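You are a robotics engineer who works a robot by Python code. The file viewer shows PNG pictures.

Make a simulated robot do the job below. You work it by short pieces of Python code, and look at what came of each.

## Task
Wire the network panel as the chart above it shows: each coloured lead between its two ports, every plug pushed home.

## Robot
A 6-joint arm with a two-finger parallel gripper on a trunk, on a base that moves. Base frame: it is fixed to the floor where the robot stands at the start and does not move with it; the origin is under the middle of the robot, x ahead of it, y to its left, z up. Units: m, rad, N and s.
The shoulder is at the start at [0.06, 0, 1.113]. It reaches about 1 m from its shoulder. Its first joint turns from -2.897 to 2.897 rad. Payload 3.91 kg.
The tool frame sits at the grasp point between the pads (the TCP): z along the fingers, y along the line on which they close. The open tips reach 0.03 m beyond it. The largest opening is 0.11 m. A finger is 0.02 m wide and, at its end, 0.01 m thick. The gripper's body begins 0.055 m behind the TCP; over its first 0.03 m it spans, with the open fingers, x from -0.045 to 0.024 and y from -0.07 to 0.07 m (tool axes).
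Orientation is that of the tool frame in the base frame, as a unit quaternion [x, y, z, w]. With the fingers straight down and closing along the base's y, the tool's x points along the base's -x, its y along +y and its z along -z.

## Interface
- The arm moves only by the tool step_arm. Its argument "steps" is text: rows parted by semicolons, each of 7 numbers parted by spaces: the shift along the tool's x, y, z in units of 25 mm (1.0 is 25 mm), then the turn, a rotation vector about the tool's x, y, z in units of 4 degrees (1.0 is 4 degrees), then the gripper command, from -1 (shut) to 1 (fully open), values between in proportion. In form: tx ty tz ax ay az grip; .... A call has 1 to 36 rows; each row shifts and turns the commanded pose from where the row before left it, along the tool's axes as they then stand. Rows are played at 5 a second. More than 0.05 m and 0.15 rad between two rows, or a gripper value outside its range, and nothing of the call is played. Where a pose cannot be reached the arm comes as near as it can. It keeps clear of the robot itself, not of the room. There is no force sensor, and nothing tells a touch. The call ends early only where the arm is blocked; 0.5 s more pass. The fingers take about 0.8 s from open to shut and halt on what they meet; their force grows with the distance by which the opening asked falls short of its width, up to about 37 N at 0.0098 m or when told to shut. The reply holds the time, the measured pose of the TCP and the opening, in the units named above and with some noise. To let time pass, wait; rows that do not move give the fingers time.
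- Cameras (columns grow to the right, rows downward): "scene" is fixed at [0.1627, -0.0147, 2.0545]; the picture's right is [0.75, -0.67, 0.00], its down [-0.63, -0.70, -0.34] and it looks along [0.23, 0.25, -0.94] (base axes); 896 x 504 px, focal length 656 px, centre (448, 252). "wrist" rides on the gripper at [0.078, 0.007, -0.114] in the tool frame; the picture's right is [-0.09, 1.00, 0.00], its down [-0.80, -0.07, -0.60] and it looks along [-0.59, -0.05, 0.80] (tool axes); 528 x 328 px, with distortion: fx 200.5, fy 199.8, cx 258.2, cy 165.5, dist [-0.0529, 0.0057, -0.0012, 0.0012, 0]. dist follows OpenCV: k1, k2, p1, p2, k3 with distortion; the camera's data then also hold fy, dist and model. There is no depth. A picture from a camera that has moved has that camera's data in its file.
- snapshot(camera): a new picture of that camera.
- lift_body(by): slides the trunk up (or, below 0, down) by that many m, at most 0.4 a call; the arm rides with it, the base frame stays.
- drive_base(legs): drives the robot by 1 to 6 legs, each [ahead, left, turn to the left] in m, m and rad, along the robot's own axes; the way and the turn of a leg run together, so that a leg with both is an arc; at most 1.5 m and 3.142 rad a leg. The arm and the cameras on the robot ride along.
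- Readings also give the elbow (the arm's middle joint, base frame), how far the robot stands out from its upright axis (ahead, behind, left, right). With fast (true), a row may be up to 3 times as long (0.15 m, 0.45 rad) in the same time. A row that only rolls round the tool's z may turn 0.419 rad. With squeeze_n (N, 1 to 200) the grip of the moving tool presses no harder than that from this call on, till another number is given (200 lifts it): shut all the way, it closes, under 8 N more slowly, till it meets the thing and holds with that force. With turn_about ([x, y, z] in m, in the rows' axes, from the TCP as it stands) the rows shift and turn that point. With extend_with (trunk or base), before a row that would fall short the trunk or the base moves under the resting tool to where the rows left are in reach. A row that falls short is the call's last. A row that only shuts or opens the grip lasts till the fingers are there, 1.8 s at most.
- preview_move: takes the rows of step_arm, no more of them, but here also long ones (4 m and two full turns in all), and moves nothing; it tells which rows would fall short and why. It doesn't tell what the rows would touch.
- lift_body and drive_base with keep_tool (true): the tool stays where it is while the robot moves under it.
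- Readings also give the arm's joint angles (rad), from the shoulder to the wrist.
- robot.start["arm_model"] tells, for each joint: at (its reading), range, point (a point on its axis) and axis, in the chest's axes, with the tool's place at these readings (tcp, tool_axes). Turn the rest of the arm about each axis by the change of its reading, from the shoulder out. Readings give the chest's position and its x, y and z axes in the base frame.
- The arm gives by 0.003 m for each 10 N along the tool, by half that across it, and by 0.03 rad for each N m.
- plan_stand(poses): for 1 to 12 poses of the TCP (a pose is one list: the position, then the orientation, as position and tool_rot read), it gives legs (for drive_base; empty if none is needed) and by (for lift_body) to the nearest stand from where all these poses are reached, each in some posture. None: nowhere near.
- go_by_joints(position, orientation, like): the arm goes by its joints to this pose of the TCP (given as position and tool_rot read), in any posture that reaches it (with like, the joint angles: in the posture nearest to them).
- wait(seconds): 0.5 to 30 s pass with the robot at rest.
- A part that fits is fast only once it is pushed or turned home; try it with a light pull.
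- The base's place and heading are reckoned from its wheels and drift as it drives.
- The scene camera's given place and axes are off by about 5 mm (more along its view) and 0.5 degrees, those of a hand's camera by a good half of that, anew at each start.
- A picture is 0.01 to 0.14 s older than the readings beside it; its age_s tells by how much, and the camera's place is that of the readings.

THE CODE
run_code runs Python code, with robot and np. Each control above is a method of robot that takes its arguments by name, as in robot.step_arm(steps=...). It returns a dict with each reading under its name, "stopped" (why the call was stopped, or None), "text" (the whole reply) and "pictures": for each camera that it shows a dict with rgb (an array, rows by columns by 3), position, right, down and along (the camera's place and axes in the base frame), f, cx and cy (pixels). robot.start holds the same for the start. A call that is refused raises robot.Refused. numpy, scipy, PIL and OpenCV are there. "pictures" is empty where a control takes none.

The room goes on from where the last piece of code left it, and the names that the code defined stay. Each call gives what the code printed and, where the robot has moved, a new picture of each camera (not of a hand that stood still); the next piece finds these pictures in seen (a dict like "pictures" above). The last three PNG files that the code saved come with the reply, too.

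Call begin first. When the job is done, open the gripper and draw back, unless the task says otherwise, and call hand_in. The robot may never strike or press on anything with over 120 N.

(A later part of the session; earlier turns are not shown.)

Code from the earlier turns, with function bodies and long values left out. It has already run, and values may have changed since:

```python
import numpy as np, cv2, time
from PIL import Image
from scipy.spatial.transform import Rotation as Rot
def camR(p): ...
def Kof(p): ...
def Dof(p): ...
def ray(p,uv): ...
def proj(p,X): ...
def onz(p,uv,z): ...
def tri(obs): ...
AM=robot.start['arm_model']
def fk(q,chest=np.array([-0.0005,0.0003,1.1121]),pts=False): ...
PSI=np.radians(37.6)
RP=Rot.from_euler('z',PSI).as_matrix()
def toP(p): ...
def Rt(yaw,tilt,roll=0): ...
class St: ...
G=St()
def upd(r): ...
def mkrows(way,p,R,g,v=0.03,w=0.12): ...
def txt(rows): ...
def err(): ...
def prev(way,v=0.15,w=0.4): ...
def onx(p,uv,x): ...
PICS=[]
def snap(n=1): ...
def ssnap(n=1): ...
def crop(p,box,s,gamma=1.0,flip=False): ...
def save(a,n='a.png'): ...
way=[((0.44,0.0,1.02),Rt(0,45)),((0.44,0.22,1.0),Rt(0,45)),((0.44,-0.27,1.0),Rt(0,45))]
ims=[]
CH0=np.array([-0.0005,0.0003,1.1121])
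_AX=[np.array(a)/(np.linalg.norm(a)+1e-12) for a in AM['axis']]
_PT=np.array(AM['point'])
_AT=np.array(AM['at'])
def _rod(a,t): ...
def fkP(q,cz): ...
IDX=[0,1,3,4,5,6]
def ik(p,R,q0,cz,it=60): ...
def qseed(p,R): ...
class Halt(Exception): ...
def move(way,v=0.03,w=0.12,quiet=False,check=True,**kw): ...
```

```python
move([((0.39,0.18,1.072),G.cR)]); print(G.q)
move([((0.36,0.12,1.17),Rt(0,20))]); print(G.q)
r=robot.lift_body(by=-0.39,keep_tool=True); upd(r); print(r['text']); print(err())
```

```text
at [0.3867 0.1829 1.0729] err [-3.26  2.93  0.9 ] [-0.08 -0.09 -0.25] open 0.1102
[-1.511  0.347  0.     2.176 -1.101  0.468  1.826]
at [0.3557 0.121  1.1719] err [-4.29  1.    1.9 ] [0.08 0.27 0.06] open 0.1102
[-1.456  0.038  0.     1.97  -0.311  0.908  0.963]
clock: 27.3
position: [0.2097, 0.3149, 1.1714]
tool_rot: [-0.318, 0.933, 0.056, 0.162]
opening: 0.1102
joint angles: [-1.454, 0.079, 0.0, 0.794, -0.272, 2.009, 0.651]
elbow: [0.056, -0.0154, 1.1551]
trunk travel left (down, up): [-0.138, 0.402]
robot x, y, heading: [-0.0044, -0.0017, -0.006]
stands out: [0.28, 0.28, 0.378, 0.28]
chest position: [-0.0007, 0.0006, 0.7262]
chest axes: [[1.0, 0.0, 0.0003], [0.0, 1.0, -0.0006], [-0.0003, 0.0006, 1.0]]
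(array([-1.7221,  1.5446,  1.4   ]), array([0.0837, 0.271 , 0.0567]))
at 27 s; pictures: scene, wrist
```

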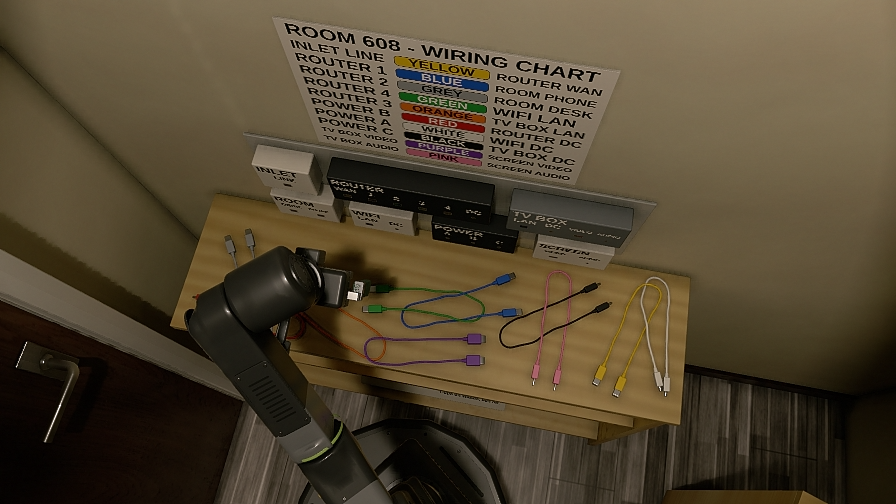

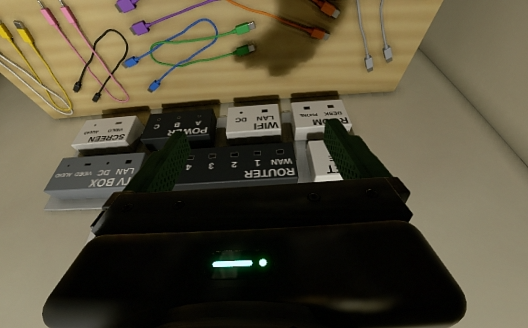

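```python
G.cp=G.p.copy();G.cR=G.R.copy()
move([((0.44,0.12,1.0),Rt(0,40))]); print(G.q)
for i in range(3): move([(G.cp,G.cR)],check=False)
for ax in range(3):
    for s in (1,1,1,1,-1,-1,-1,-1):
        d=np.zeros(3);d[ax]=0.0005*s; move([(G.cp+d,G.cR)],check=False)
for i in range(2):
    for y in (0.0,0.12): move([((0.44,y,1.0),Rt(0,40))])
print(G.r['text'])
```

```text
at [0.4408 0.1216 0.9996] err [ 0.84  1.57 -0.4 ] [-0.04 -0.15 -0.09] open 0.1102
[-1.389 -0.026  0.     1.538 -0.501  1.124  0.84 ]
at [0.4404 0.1215 0.9999] err [ 0.42  1.52 -0.1 ] [ 0.08 -0.03 -0.32] open 0.1102
at [0.4406 0.1211 1.    ] err [ 0.62  1.12 -0.  ] [ 0.08 -0.03 -0.32] open 0.1102
at [0.4407 0.1211 0.9998] err [ 0.7   1.05 -0.2 ] [ 0.08 -0.03 -0.32] open 0.1102
at [0.4407 0.1211 0.9998] err [ 0.2   1.05 -0.2 ] [ 0.08 -0.03 -0.32] open 0.1102
at [0.4425 0.1216 1.0007] err [1.49 1.57 0.7 ] [ 0.08 -0.03 -0.32] open 0.1102
at [0.4428 0.1211 1.0006] err [1.26 1.11 0.6 ] [ 0.08 -0.03 -0.32] open 0.1102
at [0.444  0.1207 1.0004] err [1.95 0.69 0.4 ] [ 0.08 -0.03 -0.32] open 0.1102
at [0.4425 0.1206 0.9991] err [ 0.97  0.57 -0.9 ] [ 0.01 -0.12 -0.23] open 0.1102
at [0.4423 0.1206 0.9991] err [ 1.33  0.55 -0.9 ] [ 0.05 -0.14 -0.33] open 0.1102
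at [0.4414 0.12   0.9999] err [ 0.9   0.01 -0.1 ] [ 0.05 -0.14 -0.33] open 0.1102
at [0.4402 0.1207 1.0001] err [0.17 0.7  0.1 ] [ 0.07 -0.15 -0.09] open 0.1102
at [0.4402 0.1207 1.0001] err [0.17 0.2  0.1 ] [ 0.11 -0.16 -0.19] open 0.1102
at [0.4402 0.1206 1.0001] err [ 0.19 -0.44  0.1 ] [ 0.11 -0.16 -0.19] open 0.1102
at [0.4403 0.1212 0.9999] err [ 0.32 -0.28 -0.1 ] [ 0.11 -0.16 -0.19] open 0.1102
at [0.4397 0.1214 0.9993] err [-0.28 -0.57 -0.7 ] [ 0.11 -0.16 -0.19] open 0.1102
at [0.4393 0.1216 0.9998] err [-0.65  0.09 -0.2 ] [ 0.11 -0.16 -0.19] open 0.1102
at [0.4397 0.1212 0.9996] err [-0.32  0.21 -0.4 ] [ 0.11 -0.16 -0.19] open 0.1102
at [0.4411 0.1192 0.9997] err [ 1.08 -1.25 -0.3 ] [ 0.11 -0.16 -0.19] open 0.1102
at [0.4411 0.1197 0.9999] err [ 1.08 -0.25 -0.1 ] [ 0.11 -0.16 -0.19] open 0.1102
at [0.4394 0.1193 0.9996] err [-0.64 -0.69 -0.9 ] [ 0.11 -0.16 -0.19] open 0.1102
at [0.4398 0.1196 1.001 ] err [-0.18 -0.41 -0.  ] [ 0.11 -0.16 -0.19] open 0.1102
at [0.4398 0.1196 1.001 ] err [-0.18 -0.41 -0.5 ] [ 0.11 -0.16 -0.19] open 0.1102
at [0.4403 0.1206 1.0015] err [ 0.33  0.58 -0.5 ] [ 0.06 -0.18 -0.05] open 0.1102
at [0.4403 0.1206 1.0015] err [ 0.33  0.58 -0.  ] [ 0.14 -0.06 -0.18] open 0.1102
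at [0.4406 0.1201 1.0013] err [0.61 0.12 0.3 ] [ 0.14 -0.06 -0.18] open 0.1102
at [0.4399 0.1204 1.0014] err [-0.07  0.38  0.9 ] [ 0.14 -0.06 -0.18] open 0.1102
at [0.4403 0.12   1.0006] err [ 0.26 -0.    0.6 ] [ 0.14 -0.06 -0.18] open 0.1102
at [ 0.4385 -0.0017  0.9999] err [-1.47 -1.73 -0.1 ] [ 0.14 -0.06 -0.18] open 0.1102
at [0.4372 0.121  0.9991] err [-2.78  0.96 -0.9 ] [ 0.14 -0.06 -0.18] open 0.1102
at [0.4368 0.002  0.9974] err [-3.16  1.97 -2.6 ] [ 0.14 -0.06 -0.18] open 0.1102
at [0.4396 0.1188 0.9996] err [-0.37 -1.15 -0.4 ] [ 0.14 -0.06 -0.18] open 0.1102
clock: 47.9
position: [0.2758, 0.3624, 0.9996]
tool_rot: [-0.301, 0.89, 0.111, 0.324]
opening: 0.1102
joint angles: [-1.386, -0.031, 0.0, 1.543, -0.497, 1.122, 0.834]
elbow: [0.0521, -0.062, 1.1552]
joints allow a turn about the tool's z of: [2.094, -3.84]
trunk travel left (down, up): [-0.138, 0.402]
robot x, y, heading: [-0.0044, -0.0017, -0.006]
stands out: [0.336, 0.28, 0.43, 0.28]
chest position: [-0.0007, 0.0005, 0.7262]
chest axes: [[1.0, 0.0, 0.0003], [0.0, 1.0, -0.0005], [-0.0003, 0.0005, 1.0]]
at 48 s; pictures: scene, wrist
```

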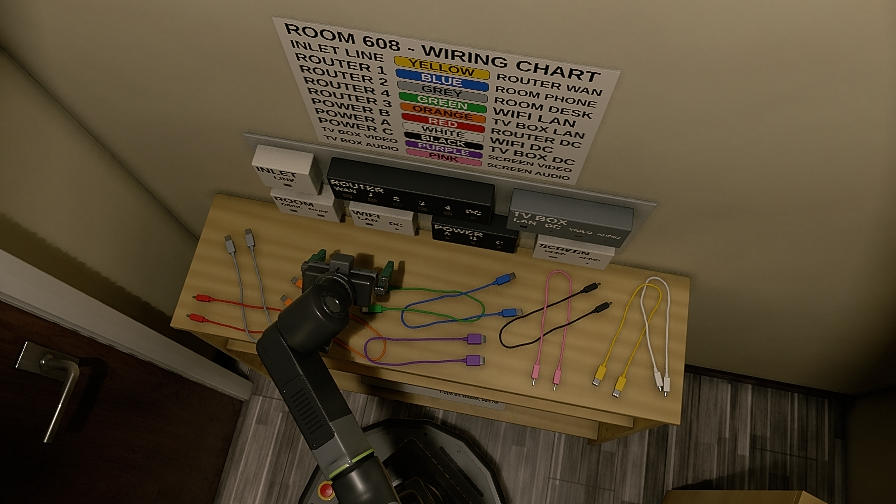

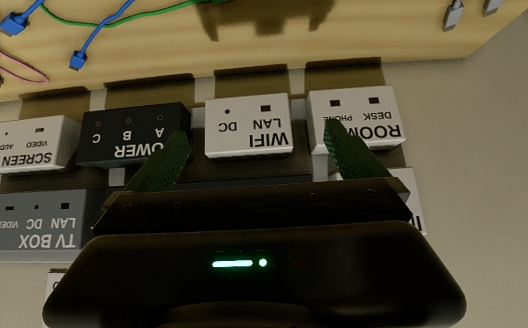

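```python
def gray(p): return cv2.cvtColor(p['rgb'],cv2.COLOR_RGB2GRAY).astype(np.float32)
def shift(pa,pb,box):
    x0,y0,x1,y1=box;M=np.array([[1,0,x0],[0,1,y0]],np.float32)
    cc,M=cv2.findTransformECC(gray(pa)[y0:y1,x0:x1],gray(pb),M,cv2.MOTION_TRANSLATION,(3,100,1e-6),None,3)
    return M[:,2]-[x0,y0]
p0=snap(2); c0=G.cp.copy(); box=(210,102,285,152)
Xw=onx(p0,(248,127),0.565)
def rep():
    p=snap(2); s=shift(p0,p,box)
    pr=proj(p,Xw)[0]-proj(p0,Xw)[0]
    pc=proj(p0,Xw-(G.cp-c0))[0]-proj(p0,Xw)[0]
    print(np.round((G.cp-c0)*1000,1),'img',np.round(s,2),'cmd',np.round(pc,2),'reading',np.round(pr,2),np.round((G.p-p0['tp'])*1000,1))
rep()
for ax in (1,2):
    for s in (1,1,1,1,-1,-1,-1,-1):
        d=np.zeros(3);d[ax]=0.0005*s; move([(G.cp+d,G.cR)],check=False,quiet=True); rep()
for d in [(0,0.05,0),(0,-0.05,0),(0,0,0.05),(0,0,-0.05),(0.04,0,0),(-0.04,0,0)]:
    move([(c0+d,G.cR),(c0,G.cR)],quiet=True); print(d,end=' '); rep()
```

```text
[0. 0. 0.] img [-0.04 -0.  ] cmd [0. 0.] reading [0. 0.] [0. 0. 0.]
[0.  0.5 0. ] img [-0.47  0.18] cmd [-0.35  0.03] reading [-1.94 -0.75] [-0.4  1.6 -0.1]
[0. 1. 0.] img [-1.15  0.02] cmd [-0.71  0.06] reading [-2.13 -0.49] [-0.1  0.5 -0.2]
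[0.  1.5 0. ] img [-1.15 -0.01] cmd [-1.06  0.09] reading [-2.13 -0.49] [-0.1  0.5 -0.1]
[0. 2. 0.] img [-1.64 -0.53] cmd [-1.42  0.12] reading [-1.39 -0.54] [-0.6  2.5 -0.2]
[0.  1.5 0. ] img [-1.02 -1.03] cmd [-1.06  0.09] reading [-2.45 -0.13] [0.4 1.1 1.6]
[0. 1. 0.] img [-1.09 -1.1 ] cmd [-0.71  0.06] reading [-2.47 -0.17] [0.4 1.2 1.6]
[0.  0.5 0. ] img [-1.08 -1.11] cmd [-0.35  0.03] reading [-2.47 -0.18] [0.4 1.2 1.7]
[0. 0. 0.] img [-0.8  -1.05] cmd [0. 0.] reading [-2.25 -0.13] [0.8 0.8 1.4]
[0.  0.  0.5] img [-0.78 -0.59] cmd [-0.02 -0.33] reading [-0.94 -0.57] [ 0.4 -0.1  0.4]
[0. 0. 1.] img [-0.81 -0.58] cmd [-0.03 -0.66] reading [-0.93 -0.58] [ 0.5 -0.   0.4]
[0.  0.  1.5] img [-0.27 -1.26] cmd [-0.05 -0.98] reading [ 0.33 -1.4 ] [0.3 0.8 0.9]
[0. 0. 2.] img [-0.75 -1.76] cmd [-0.06 -1.31] reading [-0.97 -1.19] [-0.1  1.3  2.9]
[0.  0.  1.5] img [-1.2  -0.93] cmd [-0.05 -0.98] reading [-1.95 -0.3 ] [1.5 1.3 2.4]
[0. 0. 1.] img [-1.17 -0.92] cmd [-0.03 -0.66] reading [-1.95 -0.3 ] [1.6 1.2 2.4]
[0.  0.  0.5] img [-1.31 -0.05] cmd [-0.02 -0.33] reading [-0.97  0.15] [ 0.6  1.9 -0.3]
[0. 0. 0.] img [-0.98  0.03] cmd [0. 0.] reading [-0.66  0.16] [ 0.9  1.6 -0.6]
(0, 0.05, 0) [0. 0. 0.] img [-0.26 -0.27] cmd [0. 0.] reading [-0.36 -0.53] [0.6 1.3 1.2]
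(0, -0.05, 0) [0. 0. 0.] img [-0.71 -0.68] cmd [0. 0.] reading [-0.9  -0.46] [0.2 1.2 0. ]
(0, 0, 0.05) [0. 0. 0.] img [-1.13 -1.14] cmd [0. 0.] reading [-1.76 -0.97] [2.2 0.9 0.8]
(0, 0, -0.05) [0. 0. 0.] img [-0.69 -0.63] cmd [0. 0.] reading [-1.3  -1.03] [0.6 0.1 1.4]
(0.04, 0, 0) [0. 0. 0.] img [-1.72  0.41] cmd [0. 0.] reading [-3.34  0.38] [ 0.8  2.2 -0.8]
(-0.04, 0, 0) [0. 0. 0.] img [ 0.16 -0.92] cmd [0. 0.] reading [-1.06 -0.78] [ 1.5 -0.2  0.9]
at 74 s; pictures: scene, wrist
```

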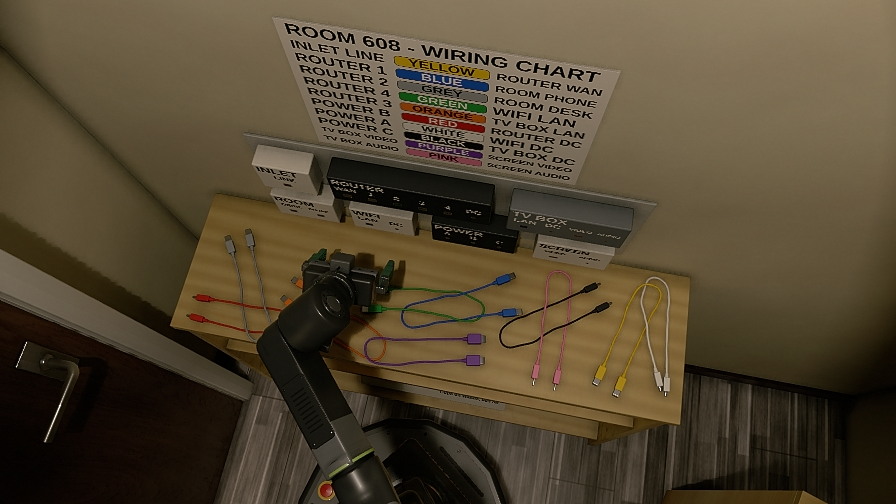

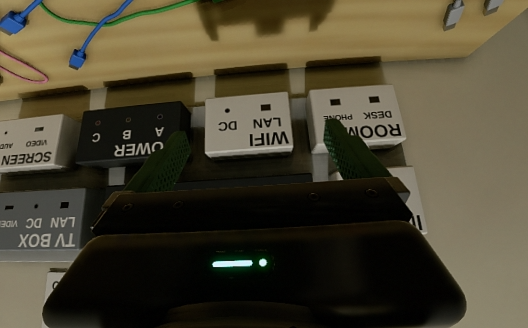

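```python
CAL=[]
plan=[((0.50,0.26,0.91),0,45,0),((0.50,0.26,1.03),0,50,0),((0.50,0.14,1.03),0,50,0),((0.50,0.11,0.91),0,45,0),((0.50,-0.05,0.91),0,45,0),((0.50,0.02,1.03),0,50,0),((0.50,-0.09,1.03),0,50,0),((0.50,-0.23,1.03),0,50,0),((0.50,-0.26,0.91),0,45,0),((0.50,-0.16,0.91),0,40,0),
((0.46,-0.30,1.0),25,45,0),((0.46,-0.15,1.0),-25,45,0),((0.46,-0.15,0.98),0,35,20),((0.46,-0.05,0.98),0,35,-20),((0.46,-0.05,1.05),25,55,0),((0.46,0.1,1.05),-25,55,0),((0.46,0.15,0.97),25,30,0),((0.46,0.3,1.0),-25,45,0),((0.46,0.2,1.0),0,45,20),((0.46,0.1,1.0),0,45,-20),((0.42,0.1,1.1),0,40,0),((0.42,-0.15,1.1),0,40,0)]
for p,y,t,ro in plan:
    move([(p,Rt(y,t,ro))],quiet=True); CAL.append(snap(3))
save(np.vstack([np.hstack([crop(CAL[i],(160,90,360,190),4,0.8,True) for i in pr]) for pr in [(1,2),(5,7),(0,3),(4,8)]]))
print(G.q)
```

```text
Traceback (most recent call last):
  File "code13", line 6, in <module>
    move([(p,Rt(y,t,ro))],quiet=True); CAL.append(snap(3))
    ~~~~^^^^^^^^^^^^^^^^^^^^^^^^^^^^^
  File "code9", line 9, in move
    if 'every row is in reach' not in pv: raise Halt('preview: '+pv)
                                          ^^^^^^^^^^^^^^^^^^^^^^^^^^
Halt: preview: would fall short: row 5, 6 (row 5: the arm would meet the robot's body; short by 0.007 m and 0.087 rad; another posture of the arm reaches the last pose; with extend_with the robot looks for a place from which the rows are in reach)
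at 105 s; pictures: scene, wrist
```

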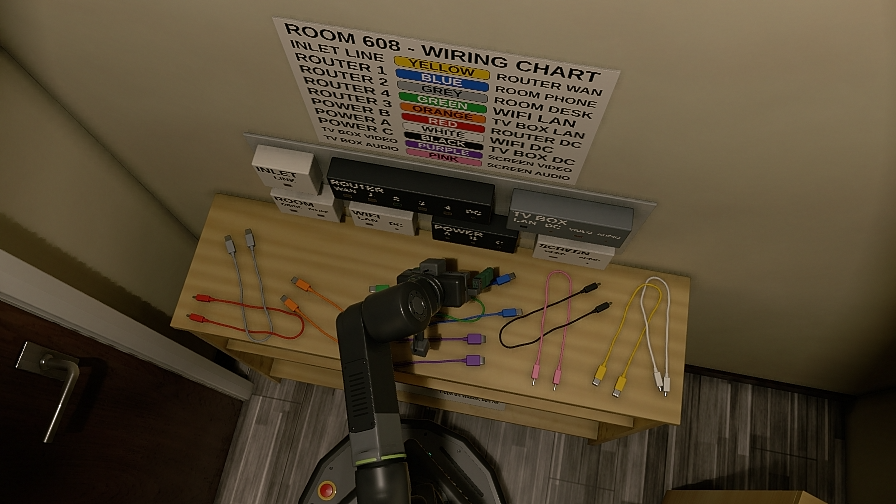

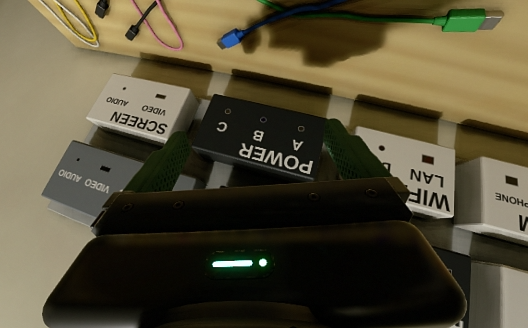

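```python
def CZ(): return G.r['chest position'][2]
rows,poses=mkrows([((0.46,-0.05,1.05),Rt(25,55,0))],G.cp,G.cR,1)
q=G.q
for p,R,g in poses:
    q,e,s=ik(p,R,q,CZ()); print(np.round(q,2))
for p,y,t,ro in [((0.49,-0.05,1.05),15,45,0)]+plan[15:20]+[((0.46,0.1,1.08),0,35,0),((0.46,-0.15,1.08),0,35,0)]:
    try:
        move([(p,Rt(y,t,ro))],quiet=True); CAL.append(snap(3))
    except Halt as e: print(p,e)
save(np.vstack([np.hstack([crop(CAL[i],(160,90,360,190),4,0.8,True) for i in pr]) for pr in [(1,2),(5,7),(0,3),(4,8)]]))
print(G.q,len(CAL))
```

```text
[-0.95 -0.07  0.    1.59 -0.42  1.04  0.23]
[-0.89 -0.1   0.    1.56 -0.28  0.99  0.09]
[-0.83 -0.12  0.    1.53 -0.11  0.96 -0.07]
[-0.75 -0.13  0.    1.49  0.09  0.95 -0.25]
[-0.65 -0.13  0.    1.45  0.3   0.97 -0.44]
[-0.56 -0.12  0.    1.41  0.51  1.03 -0.61]
[-0.489  0.01   0.     1.152  0.096  1.37  -0.154] 22
at 124 s; pictures: scene, wrist, a.png
```

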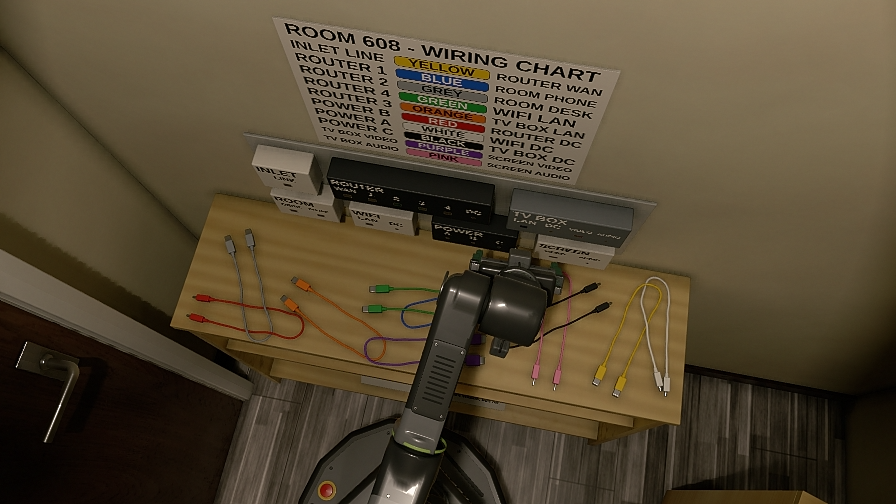

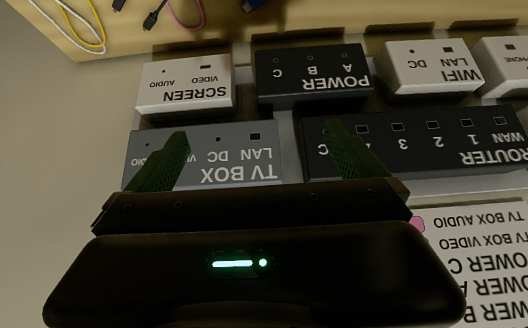

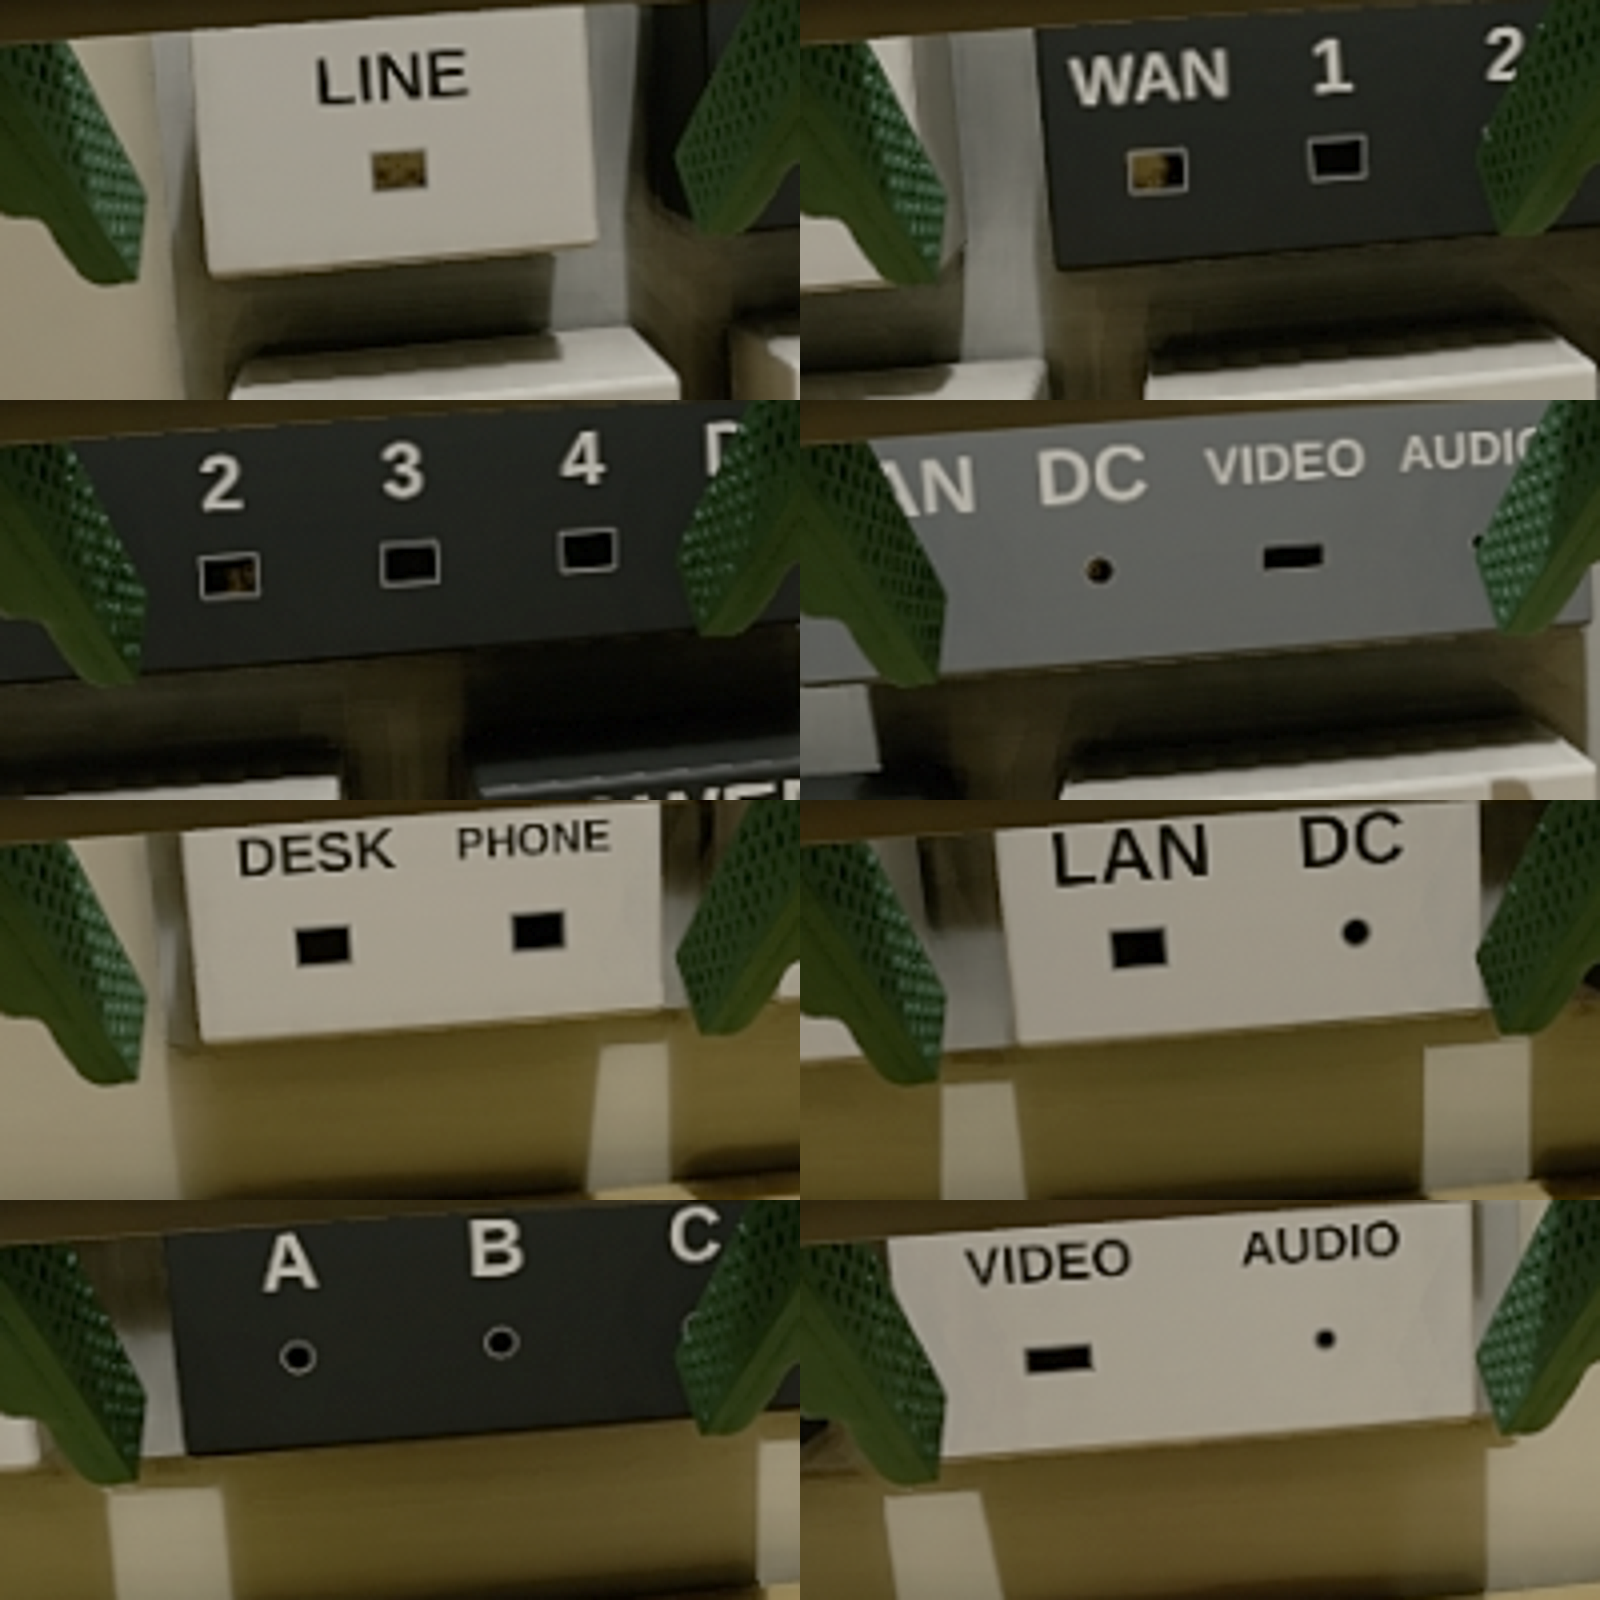

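```python
MASK=np.ones((328,528),np.uint8)
cv2.fillPoly(MASK,[np.array([(0,328),(38,310),(86,228),(103,198),(112,187),(122,185),(152,147),(160,146),(170,128),(188,127),(195,148),(181,186),(339,175),(320,140),(322,115),(341,116),(351,126),(360,125),(397,173),(413,190),(417,218),(470,300),(528,328)],np.int32)],0)
MASK[:3]=0;MASK[:,:3]=0;MASK[:,-3:]=0
def projf(C,Rc,X,K=(200.5,199.8,258.2,165.5),D=(-0.0529,0.0057,-0.0012,0.0012)):
    Xc=(np.asarray(X)-C)@Rc; x=Xc[...,0]/Xc[...,2];y=Xc[...,1]/Xc[...,2];r2=x*x+y*y
    k=1+D[0]*r2+D[1]*r2*r2
    xd=x*k+2*D[2]*x*y+D[3]*(r2+2*x*x);yd=y*k+D[2]*(r2+2*y*y)+2*D[3]*x*y
    return np.stack([K[0]*xd+K[2],K[1]*yd+K[3]],-1)
def pj(p,X):
    if 'dist' in p: return projf(p['position'],camR(p),X)
    return projf(p['position'],camR(p),X,(p['f'],p['f'],p['cx'],p['cy']),(0,0,0,0))
def warp(p,O,eu,ev,w,h,res,img=None,mask=MASK,interp=cv2.INTER_CUBIC):
    u,v=np.meshgrid((np.arange(w)-(w-1)/2)*res,(np.arange(h)-(h-1)/2)*res)
    X=np.array(O)+u[...,None]*np.array(eu)+v[...,None]*np.array(ev)
    uv=pj(p,X).astype(np.float32)
    a=cv2.remap(p['rgb'] if img is None else img,uv[...,0],uv[...,1],interp)
    m=cv2.remap(mask,uv[...,0],uv[...,1],cv2.INTER_NEAREST) if 'dist' in p else np.ones((h,w),np.uint8)
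    m=m*(((X-p['position'])@camR(p))[...,2]>0.02)
    return a,m
EU=(0,-1,0);EV=(0,0,-1)
def mosaic(ps,x,res=0.0004,w=1750,h=650):
    acc=np.zeros((h,w,3));ws=np.zeros((h,w))
    for p in ps:
        a,m=warp(p,(x,0,0.965),EU,EV,w,h,res)
        u,v=np.meshgrid((np.arange(w)-(w-1)/2)*res,(np.arange(h)-(h-1)/2)*res)
        d2=(x-p['position'][0])**2+(-u-p['position'][1])**2+(0.965-v-p['position'][2])**2
        wt=m/d2**5; acc+=a*wt[...,None];ws+=wt
    return (acc/np.maximum(ws,1e-9)[...,None]).astype(np.uint8)
mo=mosaic(CAL,0.565); save(mo)
```

```text
at 124 s; pictures: a.png
```

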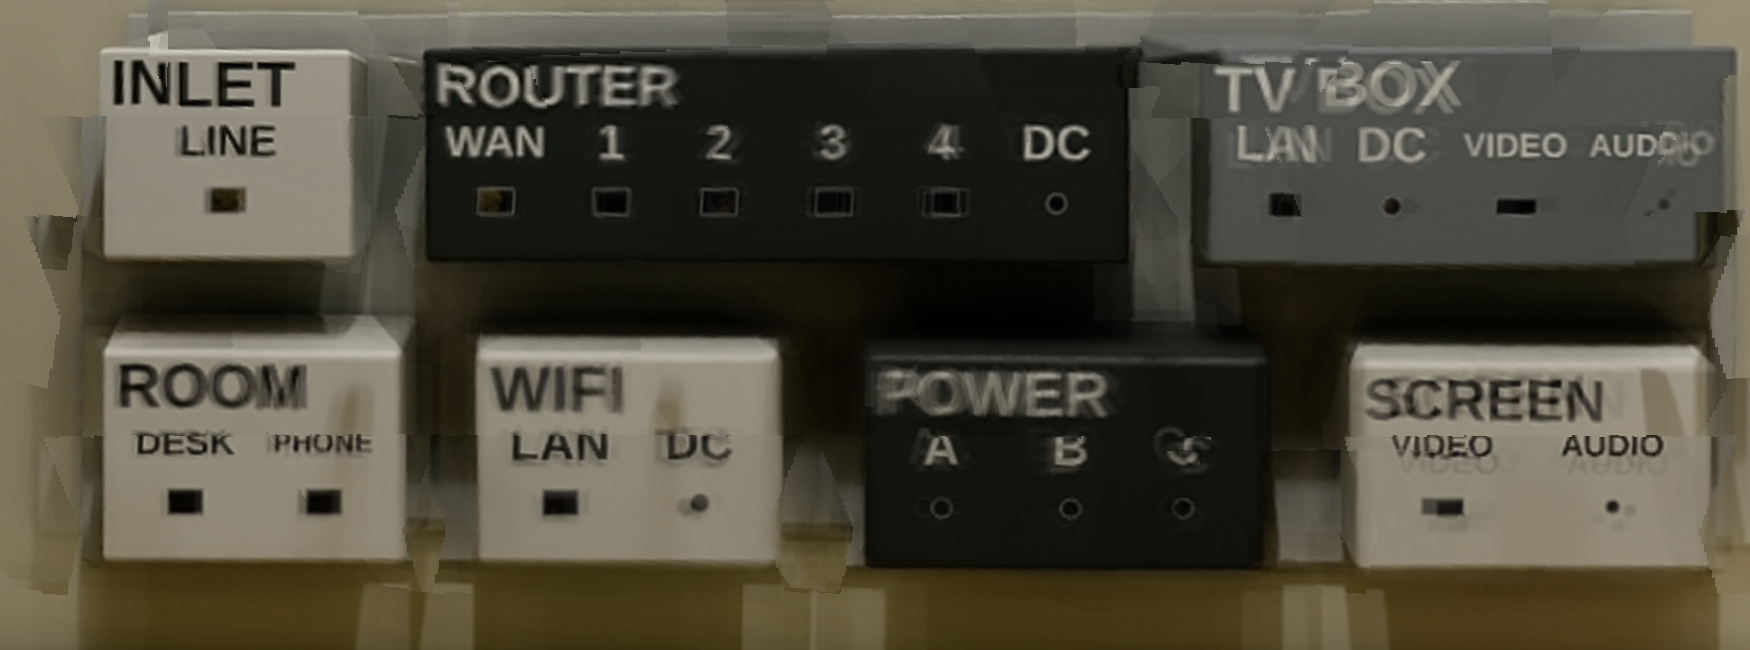

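```python
from scipy.optimize import least_squares
def m2w(u,v,x=0.565): return np.array([x,-(u-874.5)*0.0004,0.965-(v-324.5)*0.0004])
PORTPX=dict(LINE=(226,200),WAN=(496,202),R1=(611,202),R2=(719,202),R3=(831,202),R4=(943,202),RDC=(1056,203),TLAN=(1284,205),TDC=(1391,206),TVID=(1516,206),TAUD=(1650,205),DESK=(184,501),PHONE=(322,502),WLAN=(560,503),WDC=(699,503),PA=(941,507),PB=(1070,508),PC=(1183,508),SVID=(1445,507),SAUD=(1612,507))
BOX=dict(LINE=0,WAN=1,R1=1,R2=1,R3=1,R4=1,RDC=1,TLAN=2,TDC=2,TVID=2,TAUD=2,DESK=3,PHONE=3,WLAN=4,WDC=4,PA=5,PB=5,PC=5,SVID=6,SAUD=6)
FE={}
for k,(u,v) in PORTPX.items():
    FE[k]=dict(X=m2w(u,v),w=0.024,h=0.02,box=BOX[k],port=True)
    FE['l'+k]=dict(X=m2w(u,v-59),w=0.022 if k in('R1','R2','R3','R4','PA','PB','PC') else 0.038,h=0.02,box=BOX[k],port=False)
for i,(u,v,b) in enumerate([(160,86,0),(250,86,0),(490,88,1),(620,88,1),(1260,90,2),(1390,88,2),(170,388,3),(260,388,3),(557,389,4),(930,394,5),(1050,394,5),(1420,400,6),(1550,400,6)]):
    FE['t%d'%i]=dict(X=m2w(u,v),w=0.036,h=0.021,box=b,port=False)
RES=0.0004
def fpatch(p,f,mar=0.0,img=None,mask=MASK,X=None):
    w=int((f['w']+2*mar)/RES/2)*2+1;h=int((f['h']+2*mar)/RES/2)*2+1
    return warp(p,f['X'] if X is None else X,EU,EV,w,h,RES,img=gray(p) if img is None else img,mask=mask)
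def quality(p,f):
    d=f['X']-p['position'];return d[0]/np.linalg.norm(d)**2
for k,f in FE.items():
    best=max([p for p in CAL if fpatch(p,f,0.002)[1].all()],key=lambda p:quality(p,f),default=None)
    f['T']=None if best is None else fpatch(best,f)[0]
    if best is None: print('no view',k)
FE={k:f for k,f in FE.items() if f['T'] is not None}
def match(p,f,mar,g,mask=MASK,thr=0.75):
    uv=pj(p,f['X'])
    if not(0<uv[0]<g.shape[1] and 0<uv[1]<g.shape[0]) or (f['X']-p['position'])@p['along']<0.05: return None
    a,m=fpatch(p,f,mar,g,mask); T=f['T']
    if m.mean()<0.4: return None
    s=cv2.matchTemplate(a,T,cv2.TM_CCOEFF_NORMED); _,mx,_,(i,j)=cv2.minMaxLoc(s)
    if mx<thr or i in(0,s.shape[1]-1) or j in(0,s.shape[0]-1) or not m[j:j+T.shape[0],i:i+T.shape[1]].all(): return None
    di=0.5*(s[j,i-1]-s[j,i+1])/(s[j,i-1]-2*mx+s[j,i+1]);dj=0.5*(s[j-1,i]-s[j+1,i])/(s[j-1,i]-2*mx+s[j+1,i])
    X=f['X']+(i+di-(s.shape[1]-1)/2)*RES*np.array(EU)+(j+dj-(s.shape[0]-1)/2)*RES*np.array(EV)
    return pj(p,X),mx
def allmatch(ps,mar,thr=0.75):
    O=[]
    for i,p in enumerate(ps):
        g=gray(p)
        for k,f in FE.items():
            r=match(p,f,mar,g,thr=thr)
            if r: O.append((i,k,r[0],r[1]))
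    return O
OBS=allmatch(CAL,0.012,0.8); print(len(OBS))
for k in FE:
    ob=[(CAL[i],uv) for i,kk,uv,s in OBS if kk==k]
    if len(ob)>2:
        X,e=tri(ob); print(k,len(ob),X,np.round(np.max(e)*1000,1))
    else: print(k,len(ob))
```

```text
375
LINE 7 [0.5613 0.2604 1.0146] 1.1
lLINE 3 [0.5627 0.2585 1.0388] 0.3
WAN 3 [0.5588 0.1516 1.0147] 1.1
lWAN 3 [0.5594 0.1504 1.0396] 0.8
R1 7 [0.5582 0.1063 1.0148] 1.2
lR1 5 [0.5584 0.1075 1.0388] 1.3
R2 7 [0.5577 0.0614 1.0147] 1.3
lR2 6 [0.5581 0.0659 1.0391] 1.3
R3 8 [0.5572 0.0181 1.0148] 1.4
lR3 6 [0.5577 0.0152 1.0381] 1.3
R4 7 [ 0.557  -0.0249  1.0149] 1.7
lR4 5 [ 0.5572 -0.0285  1.0383] 1.5
RDC 7 [ 0.5563 -0.0724  1.015 ] 1.2
lRDC 3 [ 0.5575 -0.0723  1.038 ] 0.8
TLAN 5 [ 0.5544 -0.1595  1.0155] 0.9
lTLAN 3 [ 0.5554 -0.1628  1.0406] 0.5
TDC 3 [ 0.5561 -0.2074  1.0144] 1.0
lTDC 4 [ 0.5551 -0.2037  1.0406] 0.6
TVID 4 [ 0.5544 -0.255   1.015 ] 1.1
lTVID 5 [ 0.5529 -0.2406  1.036 ] 2.2
TAUD 3 [ 0.5567 -0.3012  1.0143] 0.6
lTAUD 2
DESK 13 [0.5613 0.2767 0.895 ] 2.2
lDESK 11 [0.5616 0.2767 0.9195] 2.2
PHONE 12 [0.5601 0.2227 0.8952] 2.0
lPHONE 7 [0.5608 0.22   0.919 ] 1.3
WLAN 14 [0.559  0.1261 0.8947] 2.1
lWLAN 12 [0.5592 0.1267 0.9178] 2.1
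WDC 11 [0.5579 0.0723 0.895 ] 2.0
lWDC 12 [0.5581 0.0692 0.9213] 2.0
PA 8 [ 0.5564 -0.0261  0.8949] 1.6
lPA 17 [ 0.5571 -0.0262  0.9184] 2.0
PB 9 [ 0.5562 -0.0757  0.8946] 1.4
lPB 14 [ 0.5565 -0.0793  0.9203] 1.9
PC 6 [ 0.5548 -0.125   0.8945] 1.6
lPC 13 [ 0.5561 -0.1224  0.9207] 1.8
SVID 7 [ 0.5537 -0.23    0.8944] 1.8
lSVID 7 [ 0.5542 -0.2279  0.9234] 1.6
SAUD 5 [ 0.5521 -0.2924  0.8947] 1.1
lSAUD 2
t0 2
t1 3 [0.5624 0.249  1.0605] 0.3
t2 2
t3 5 [0.5584 0.104  1.0603] 1.3
t4 2
t5 4 [ 0.5547 -0.195   1.0588] 0.9
t6 9 [0.5621 0.2823 0.9406] 2.0
t7 8 [0.5611 0.247  0.9407] 1.4
t8 12 [0.5593 0.1269 0.9418] 2.1
t9 15 [ 0.5574 -0.022   0.9393] 1.8
t10 13 [ 0.5566 -0.0716  0.9412] 1.7
t11 7 [ 0.5544 -0.2184  0.9414] 1.5
t12 7 [ 0.5535 -0.2676  0.9413] 1.3
at 124 s; pictures: none, as the robot has not moved
```

```python
from scipy.sparse import lil_matrix
for p in PICS: p.setdefault('C0',p['position'].copy()); p.setdefault('R0',camR(p))
def setpose(p,C,R): p['position']=C;p['right'],p['down'],p['along']=R.T
def BA(ps,OBS,x0=0.557,sl=0.015,he0=np.zeros(6),sig=0.15):
    keys=list(FE);ki={k:i for i,k in enumerate(keys)};n=len(ps)
    I=np.array([o[0] for o in OBS]);Kk=np.array([ki[o[1]] for o in OBS]);UV=np.array([o[2] for o in OBS])
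    C0=np.array([p['C0'] for p in ps]);R0=np.array([p['R0'] for p in ps])
    F0=np.array([FE[k]['X'][1:] for k in keys])
    def unpack(x):
        he=x[:6];pl=x[6:8];d=x[8:8+6*n].reshape(n,6);F=x[8+6*n:].reshape(-1,2)
        C=C0+R0@he[:3]+d[:,:3];R=Rot.from_rotvec(d[:,3:]).as_matrix()@R0@Rot.from_rotvec(he[3:]).as_matrix()
        X=np.c_[pl[0]+pl[1]*F[:,0],F];return he,pl,d,C,R,X
    def res(x):
        he,pl,d,C,R,X=unpack(x)
        Xc=np.einsum('ni,nij->nj',X[Kk]-C[I],R[I]); r=(projf(np.zeros(3),np.eye(3),Xc)-UV)/sig
        r=r/np.sqrt(np.sqrt(1+(r**2).sum(1,keepdims=True)/4))
        return np.r_[r.ravel(),(d/[.0007,.0007,.0007,.003,.003,.003]).ravel(),he/[.003,.003,.003,.005,.005,.005],((X[:,1:]-F0)/0.02).ravel()]
    x=np.r_[he0,x0,sl,np.zeros(6*n),F0.ravel()]
    s=least_squares(res,x,x_scale=1e-3,method='lm'); he,pl,d,C,R,X=unpack(s.x)
    cov=np.linalg.inv(s.jac.T@s.jac)
    print('he',he,'sd',np.sqrt(np.diag(cov))[:8],'plane',pl,'rms px',np.sqrt(np.mean(s.fun[:2*len(OBS)]**2))*sig,'pose sd',d.std(0))
    return he,pl,C,R,dict(zip(keys,X))
HE,pl,C,R,X=BA(CAL,OBS)
for p,c,r in zip(CAL,C,R): setpose(p,c,r)
for k in FE: FE[k]['X']=X[k]
# turn the working frame so that the panel is square to it
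da=-np.arctan(pl[1]); Rd=Rot.from_euler('z',da).as_matrix(); PSI+=da; RP=Rot.from_euler('z',PSI).as_matrix()
for p in PICS:
    for k in('position','right','down','along','tp','tR','cp','cR','C0','R0'): p[k]=Rd.T@p[k]
for f in FE.values(): f['X']=Rd.T@f['X']
G.cp=Rd.T@G.cp;G.cR=Rd.T@G.cR;upd(G.r)
XF=np.mean([f['X'][0] for f in FE.values()]); print(np.degrees(PSI),XF)
mo=mosaic(CAL,XF); save(mo)
```

```text
he [ 0.0034  0.0015  0.0005 -0.0027 -0.003   0.0011] sd [0.0007 0.0008 0.0007 0.0008 0.0011 0.0011 0.0007 0.0011] plane [0.5582 0.0163] rms px 0.06646843844403406 pose sd [0.0005 0.0004 0.0004 0.0008 0.0009 0.0009]
36.668213436418284 0.558076406971996
at 124 s; pictures: a.png
```

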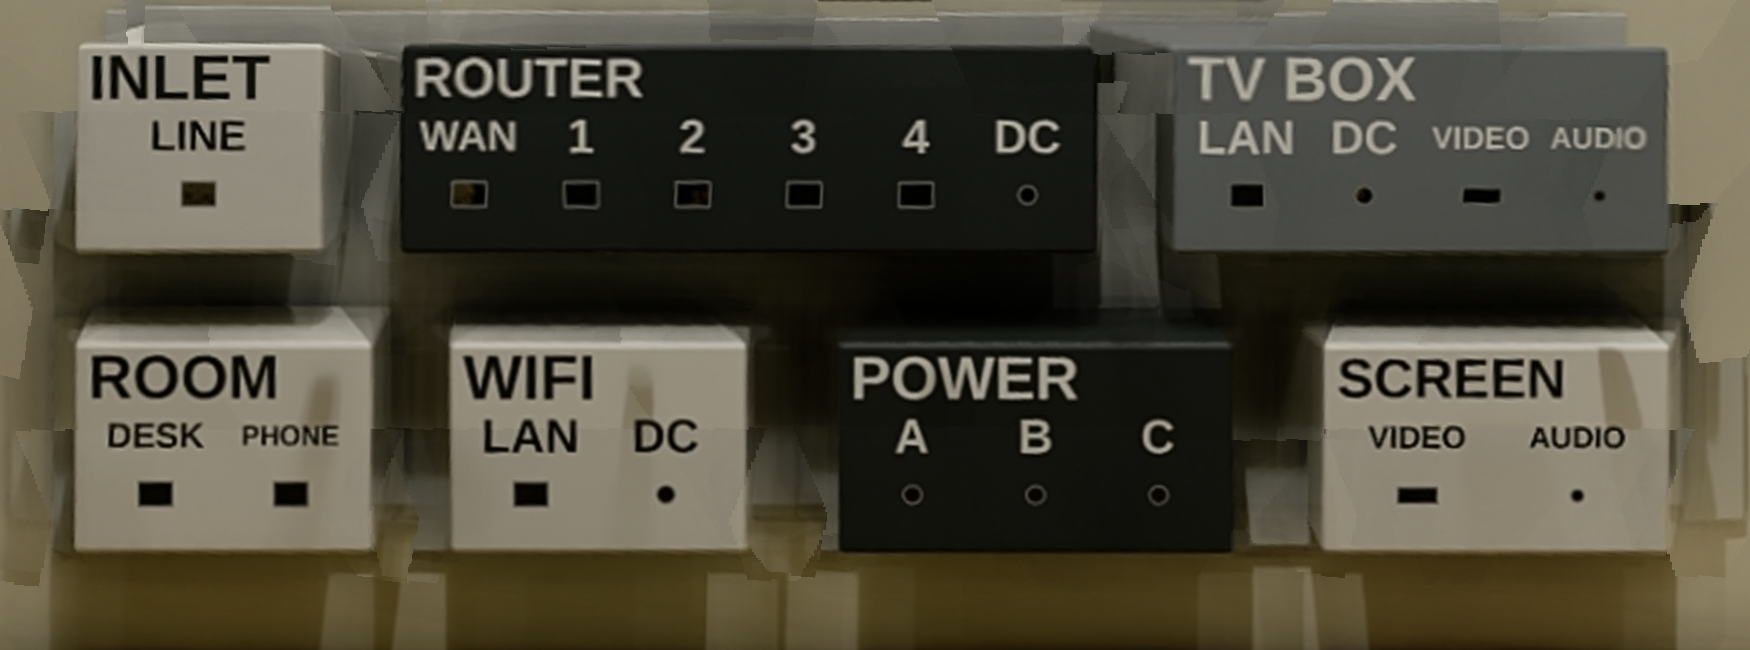

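```python
NEW=dict(LINE=(198,193),WAN=(469,194),R1=(581,194),R2=(693,194),R3=(804,194),R4=(916,194),RDC=(1027,194),TLAN=(1247,195),TDC=(1364,195),TVID=(1482,195),TAUD=(1599,195),DESK=(155,493),PHONE=(290,493),WLAN=(531,494),WDC=(666,494),PA=(912,494),PB=(1035,494),PC=(1158,495),SVID=(1417,495),SAUD=(1577,495))
FE={}
for k,(u,v) in NEW.items():
    FE[k]=dict(X=m2w(u,v,XF),w=0.024,h=0.02,port=True)
    FE['l'+k]=dict(X=m2w(u,v-58,XF),w=0.02 if k in('R1','R2','R3','R4','PA','PB','PC') else 0.032 if 'DC' in k else 0.042,h=0.018,port=False)
for i,(u,v) in enumerate([(135,78),(225,78),(460,78),(530,78),(600,78),(1230,78),(1370,78),(135,377),(235,377),(505,377),(560,377),(895,378),(965,378),(1035,378),(1385,379),(1450,379),(1520,379)]):
    FE['t%d'%i]=dict(X=m2w(u,v,XF),w=0.034,h=0.021,port=False)
def mktemplates():
    for k,f in list(FE.items()):
        ps=sorted([p for p in CAL if fpatch(p,f,0.001)[1].all()],key=lambda p:-quality(p,f))
        if not ps: print('drop',k); del FE[k]; continue
        q0=quality(ps[0],f); ps=[p for p in ps if quality(p,f)>0.7*q0][:5]
        Ts=[fpatch(p,f)[0] for p in ps]; f['T']=np.median([(t-t.mean())/t.std() for t in Ts],0).astype(np.float32)
mktemplates()
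OBS=allmatch(CAL,0.003,0.8);print(len(OBS))
HE,pl,C,R,X=BA(CAL,OBS,XF,0,HE,0.1)
for p,c,r in zip(CAL,C,R): setpose(p,c,r)
for k in FE: FE[k]['X']=X[k]
mktemplates()
PORT={};tiles=[]
for k in NEW:
    f=FE[k]; T=f['T'].copy()
    ps=sorted([p for p in CAL if fpatch(p,f,0.001)[1].all()],key=lambda p:-quality(p,f))[:4]
    T=np.min([(lambda t:t/np.median(t))(fpatch(p,f,img=p['rgb'][...,2].astype(np.float32))[0]) for p in ps],0) if k in('LINE',) else np.median([(lambda t:t/np.median(t))(fpatch(p,f,img=p['rgb'][...,2].astype(np.float32))[0]) for p in ps],0)
    T=T.astype(np.float32)
    s=cv2.matchTemplate(T,np.ascontiguousarray(T[::-1,::-1][5:-5,5:-5]),cv2.TM_CCOEFF_NORMED); _,mx,_,(i,j)=cv2.minMaxLoc(s)
    di=0.5*(s[j,i-1]-s[j,i+1])/(s[j,i-1]-2*mx+s[j,i+1]);dj=0.5*(s[j-1,i]-s[j+1,i])/(s[j-1,i]-2*mx+s[j+1,i])
    PORT[k]=f['X']+(i+di-5)/2*RES*np.array(EU)+(j+dj-5)/2*RES*np.array(EV); print(k,PORT[k],round(mx,2))
    tiles.append(cv2.resize(np.clip(T*110,0,255).astype(np.uint8),None,fx=4,fy=4,interpolation=cv2.INTER_CUBIC))
save(np.vstack([np.hstack(tiles[i:i+5]) for i in range(0,20,5)]))
```

```text
469
he [ 0.0036  0.0018  0.0004 -0.0028 -0.0028  0.0007] sd [0.0006 0.0008 0.0007 0.0007 0.001  0.001  0.0007 0.0009] plane [ 0.5581 -0.0004] rms px 0.0605710078203775 pose sd [0.0005 0.0005 0.0005 0.0008 0.001  0.0008]
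LINE [0.558  0.2708 1.0176] 1.0
WAN [0.5581 0.1625 1.0176] 0.96
R1 [0.5581 0.1175 1.0175] 0.97
R2 [0.5581 0.073  1.0174] 0.98
R3 [0.5581 0.0285 1.0174] 0.97
R4 [ 0.5581 -0.0162  1.0173] 0.98
RDC [ 0.5582 -0.0607  1.0173] 0.97
TLAN [ 0.5582 -0.1487  1.0171] 0.99
TDC [ 0.5582 -0.1956  1.0171] 0.99
TVID [ 0.5582 -0.2427  1.017 ] 1.0
TAUD [ 0.5583 -0.2898  1.017 ] 0.99
DESK [0.558  0.2879 0.8977] 1.0
PHONE [0.558  0.2335 0.8974] 0.8
WLAN [0.5581 0.1378 0.8975] 1.0
WDC [0.5581 0.0838 0.8974] 0.82
PA [ 0.5581 -0.0147  0.8974] 0.97
PB [ 0.5582 -0.0641  0.8973] 0.96
PC [ 0.5582 -0.1133  0.8973] 0.95
SVID [ 0.5582 -0.2169  0.8971] 1.0
SAUD [ 0.5582 -0.2809  0.897 ] 0.99
at 124 s; pictures: a.png
```

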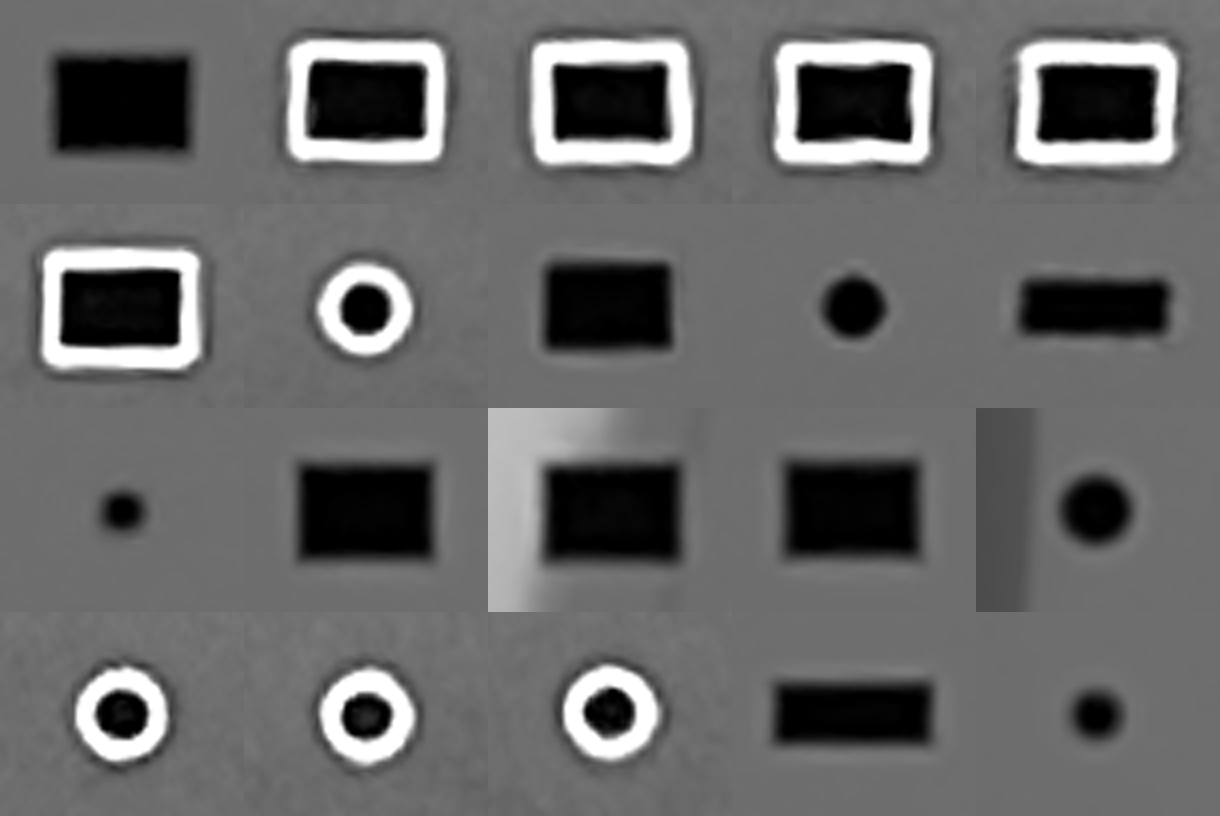

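```python
def applyHE(p):
    if 'C0' not in p: p['C0']=p['position'].copy();p['R0']=camR(p)
    setpose(p,p['C0']+p['R0']@HE[:3],p['R0']@Rot.from_rotvec(HE[3:]).as_matrix()); return p
def localize(p,mask=MASK,skip=(),verbose=False,mar=0.004):
    applyHE(p); C1=p['position'].copy();R1=camR(p);g=gray(p);p['nloc']=0
    for it in range(2):
        ob=[(k,f['X'],r[0]) for k,f in FE.items() if k not in skip for r in [match(p,f,mar if it==0 else 0.002,g,mask,0.8)] if r]
        if len(ob)<2: return p
        X=np.array([o[1] for o in ob]);UV=np.array([o[2] for o in ob])
        def res(d):
            r=(projf(C1+d[:3],Rot.from_rotvec(d[3:]).as_matrix()@R1,X)-UV)/0.1
            r=r/np.sqrt(np.sqrt(1+(r**2).sum(1,keepdims=True)/4))
            return np.r_[r.ravel(),d/[.0008,.0008,.0008,.003,.003,.003]]
        s=least_squares(res,np.zeros(6),x_scale=1e-3,method='lm');d=s.x
        setpose(p,C1+d[:3],Rot.from_rotvec(d[3:]).as_matrix()@R1)
    p['nloc']=len(ob);p['rms']=float(np.sqrt(np.mean((pj(p,X)-UV)**2)));p['cov']=np.linalg.inv(s.jac.T@s.jac);p['used']=[o[0] for o in ob]
    if verbose: print('loc',len(ob),'rms %.2f'%p['rms'],np.round(d[:3]*1000,2),np.round(np.degrees(d[3:]),2))
    return p
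# camera in the tool frame
cs=np.array([p['tR'].T@(p['C0']-p['tp']) for p in PICS]);rs=Rot.from_matrix([p['tR'].T@p['R0'] for p in PICS])
R_tc0=rs.mean().as_matrix();c_tc0=cs.mean(0);print(c_tc0,cs.std(0),np.degrees((rs*rs.mean().inv()).as_rotvec().std(0)))
R_tc=R_tc0@Rot.from_rotvec(HE[3:]).as_matrix();c_tc=c_tc0+R_tc0@HE[:3];print(c_tc)
def toolpose(p):
    R=camR(p)@R_tc.T; return p['position']-R@c_tc,R
TAB=[]
for pos,y,t in [((0.45,-0.15,0.95),0,20),((0.45,-0.40,0.90),0,20),((0.39,-0.40,0.88),0,10),((0.39,-0.28,0.88),0,10),((0.46,-0.26,0.89),0,20),((0.46,-0.12,0.89),0,20),((0.41,-0.08,0.89),0,5),((0.41,0.08,0.89),0,5),((0.46,0.08,0.89),0,20),((0.46,0.22,0.89),0,20),((0.40,0.25,0.89),0,8),((0.40,0.39,0.89),0,8),((0.46,0.38,0.89),0,20)]:
    try:
        move([(pos,Rt(y,t))],quiet=True); TAB.append(localize(snap(3),verbose=True))
    except Halt as e: print(pos,e)
def tmosaic(ps,z,c=(0.455,-0.03),w=1800,h=600,res=0.0006,pw=5):
    acc=np.zeros((h,w,3));ws=np.zeros((h,w))
    u,v=np.meshgrid((np.arange(w)-(w-1)/2)*res,(np.arange(h)-(h-1)/2)*res)
    for p in ps:
        a,m=warp(p,(c[0],c[1],z),(0,-1,0),(-1,0,0),w,h,res)
        d2=(c[0]-v-p['position'][0])**2+(c[1]-u-p['position'][1])**2+(z-p['position'][2])**2
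        wt=m/d2**pw; acc+=a*wt[...,None];ws+=wt
    return (acc/np.maximum(ws,1e-9)[...,None]).astype(np.uint8)
save(tmosaic(TAB,0.79))
```

```text
[ 0.078   0.007  -0.1143] [0.0009 0.0011 0.0009] [0.0671 0.0717 0.0846]
[ 0.076   0.0104 -0.115 ]
loc 6 rms 0.11 [ 0.3   0.24 -0.21] [0.08 0.07 0.12]
loc 3 rms 0.09 [-0.09 -0.12  0.34] [-0.   -0.13 -0.01]
loc 6 rms 0.08 [-0.62  0.27 -0.11] [-0.04 -0.11  0.07]
loc 3 rms 0.09 [-0.16  0.11 -0.11] [-0.06 -0.07 -0.02]
loc 3 rms 0.04 [-0.29  0.08  0.66] [ 0.03 -0.18  0.08]
loc 5 rms 0.06 [0.81 0.4  0.48] [ 0.1  -0.16  0.14]
loc 4 rms 0.02 [ 0.67 -0.28  0.02] [-0.01 -0.06 -0.03]
loc 5 rms 0.08 [ 0.15 -0.35  0.06] [ 0.07 -0.16  0.02]
loc 3 rms 0.08 [0.19 0.28 0.33] [ 0.01 -0.15  0.11]
loc 2 rms 0.06 [ 0.05  0.21 -0.15] [ 0.1  -0.03  0.05]
loc 4 rms 0.08 [-0.39 -0.57  0.42] [ 0.09 -0.24 -0.02]
at 150 s; pictures: scene, wrist, a.png
```

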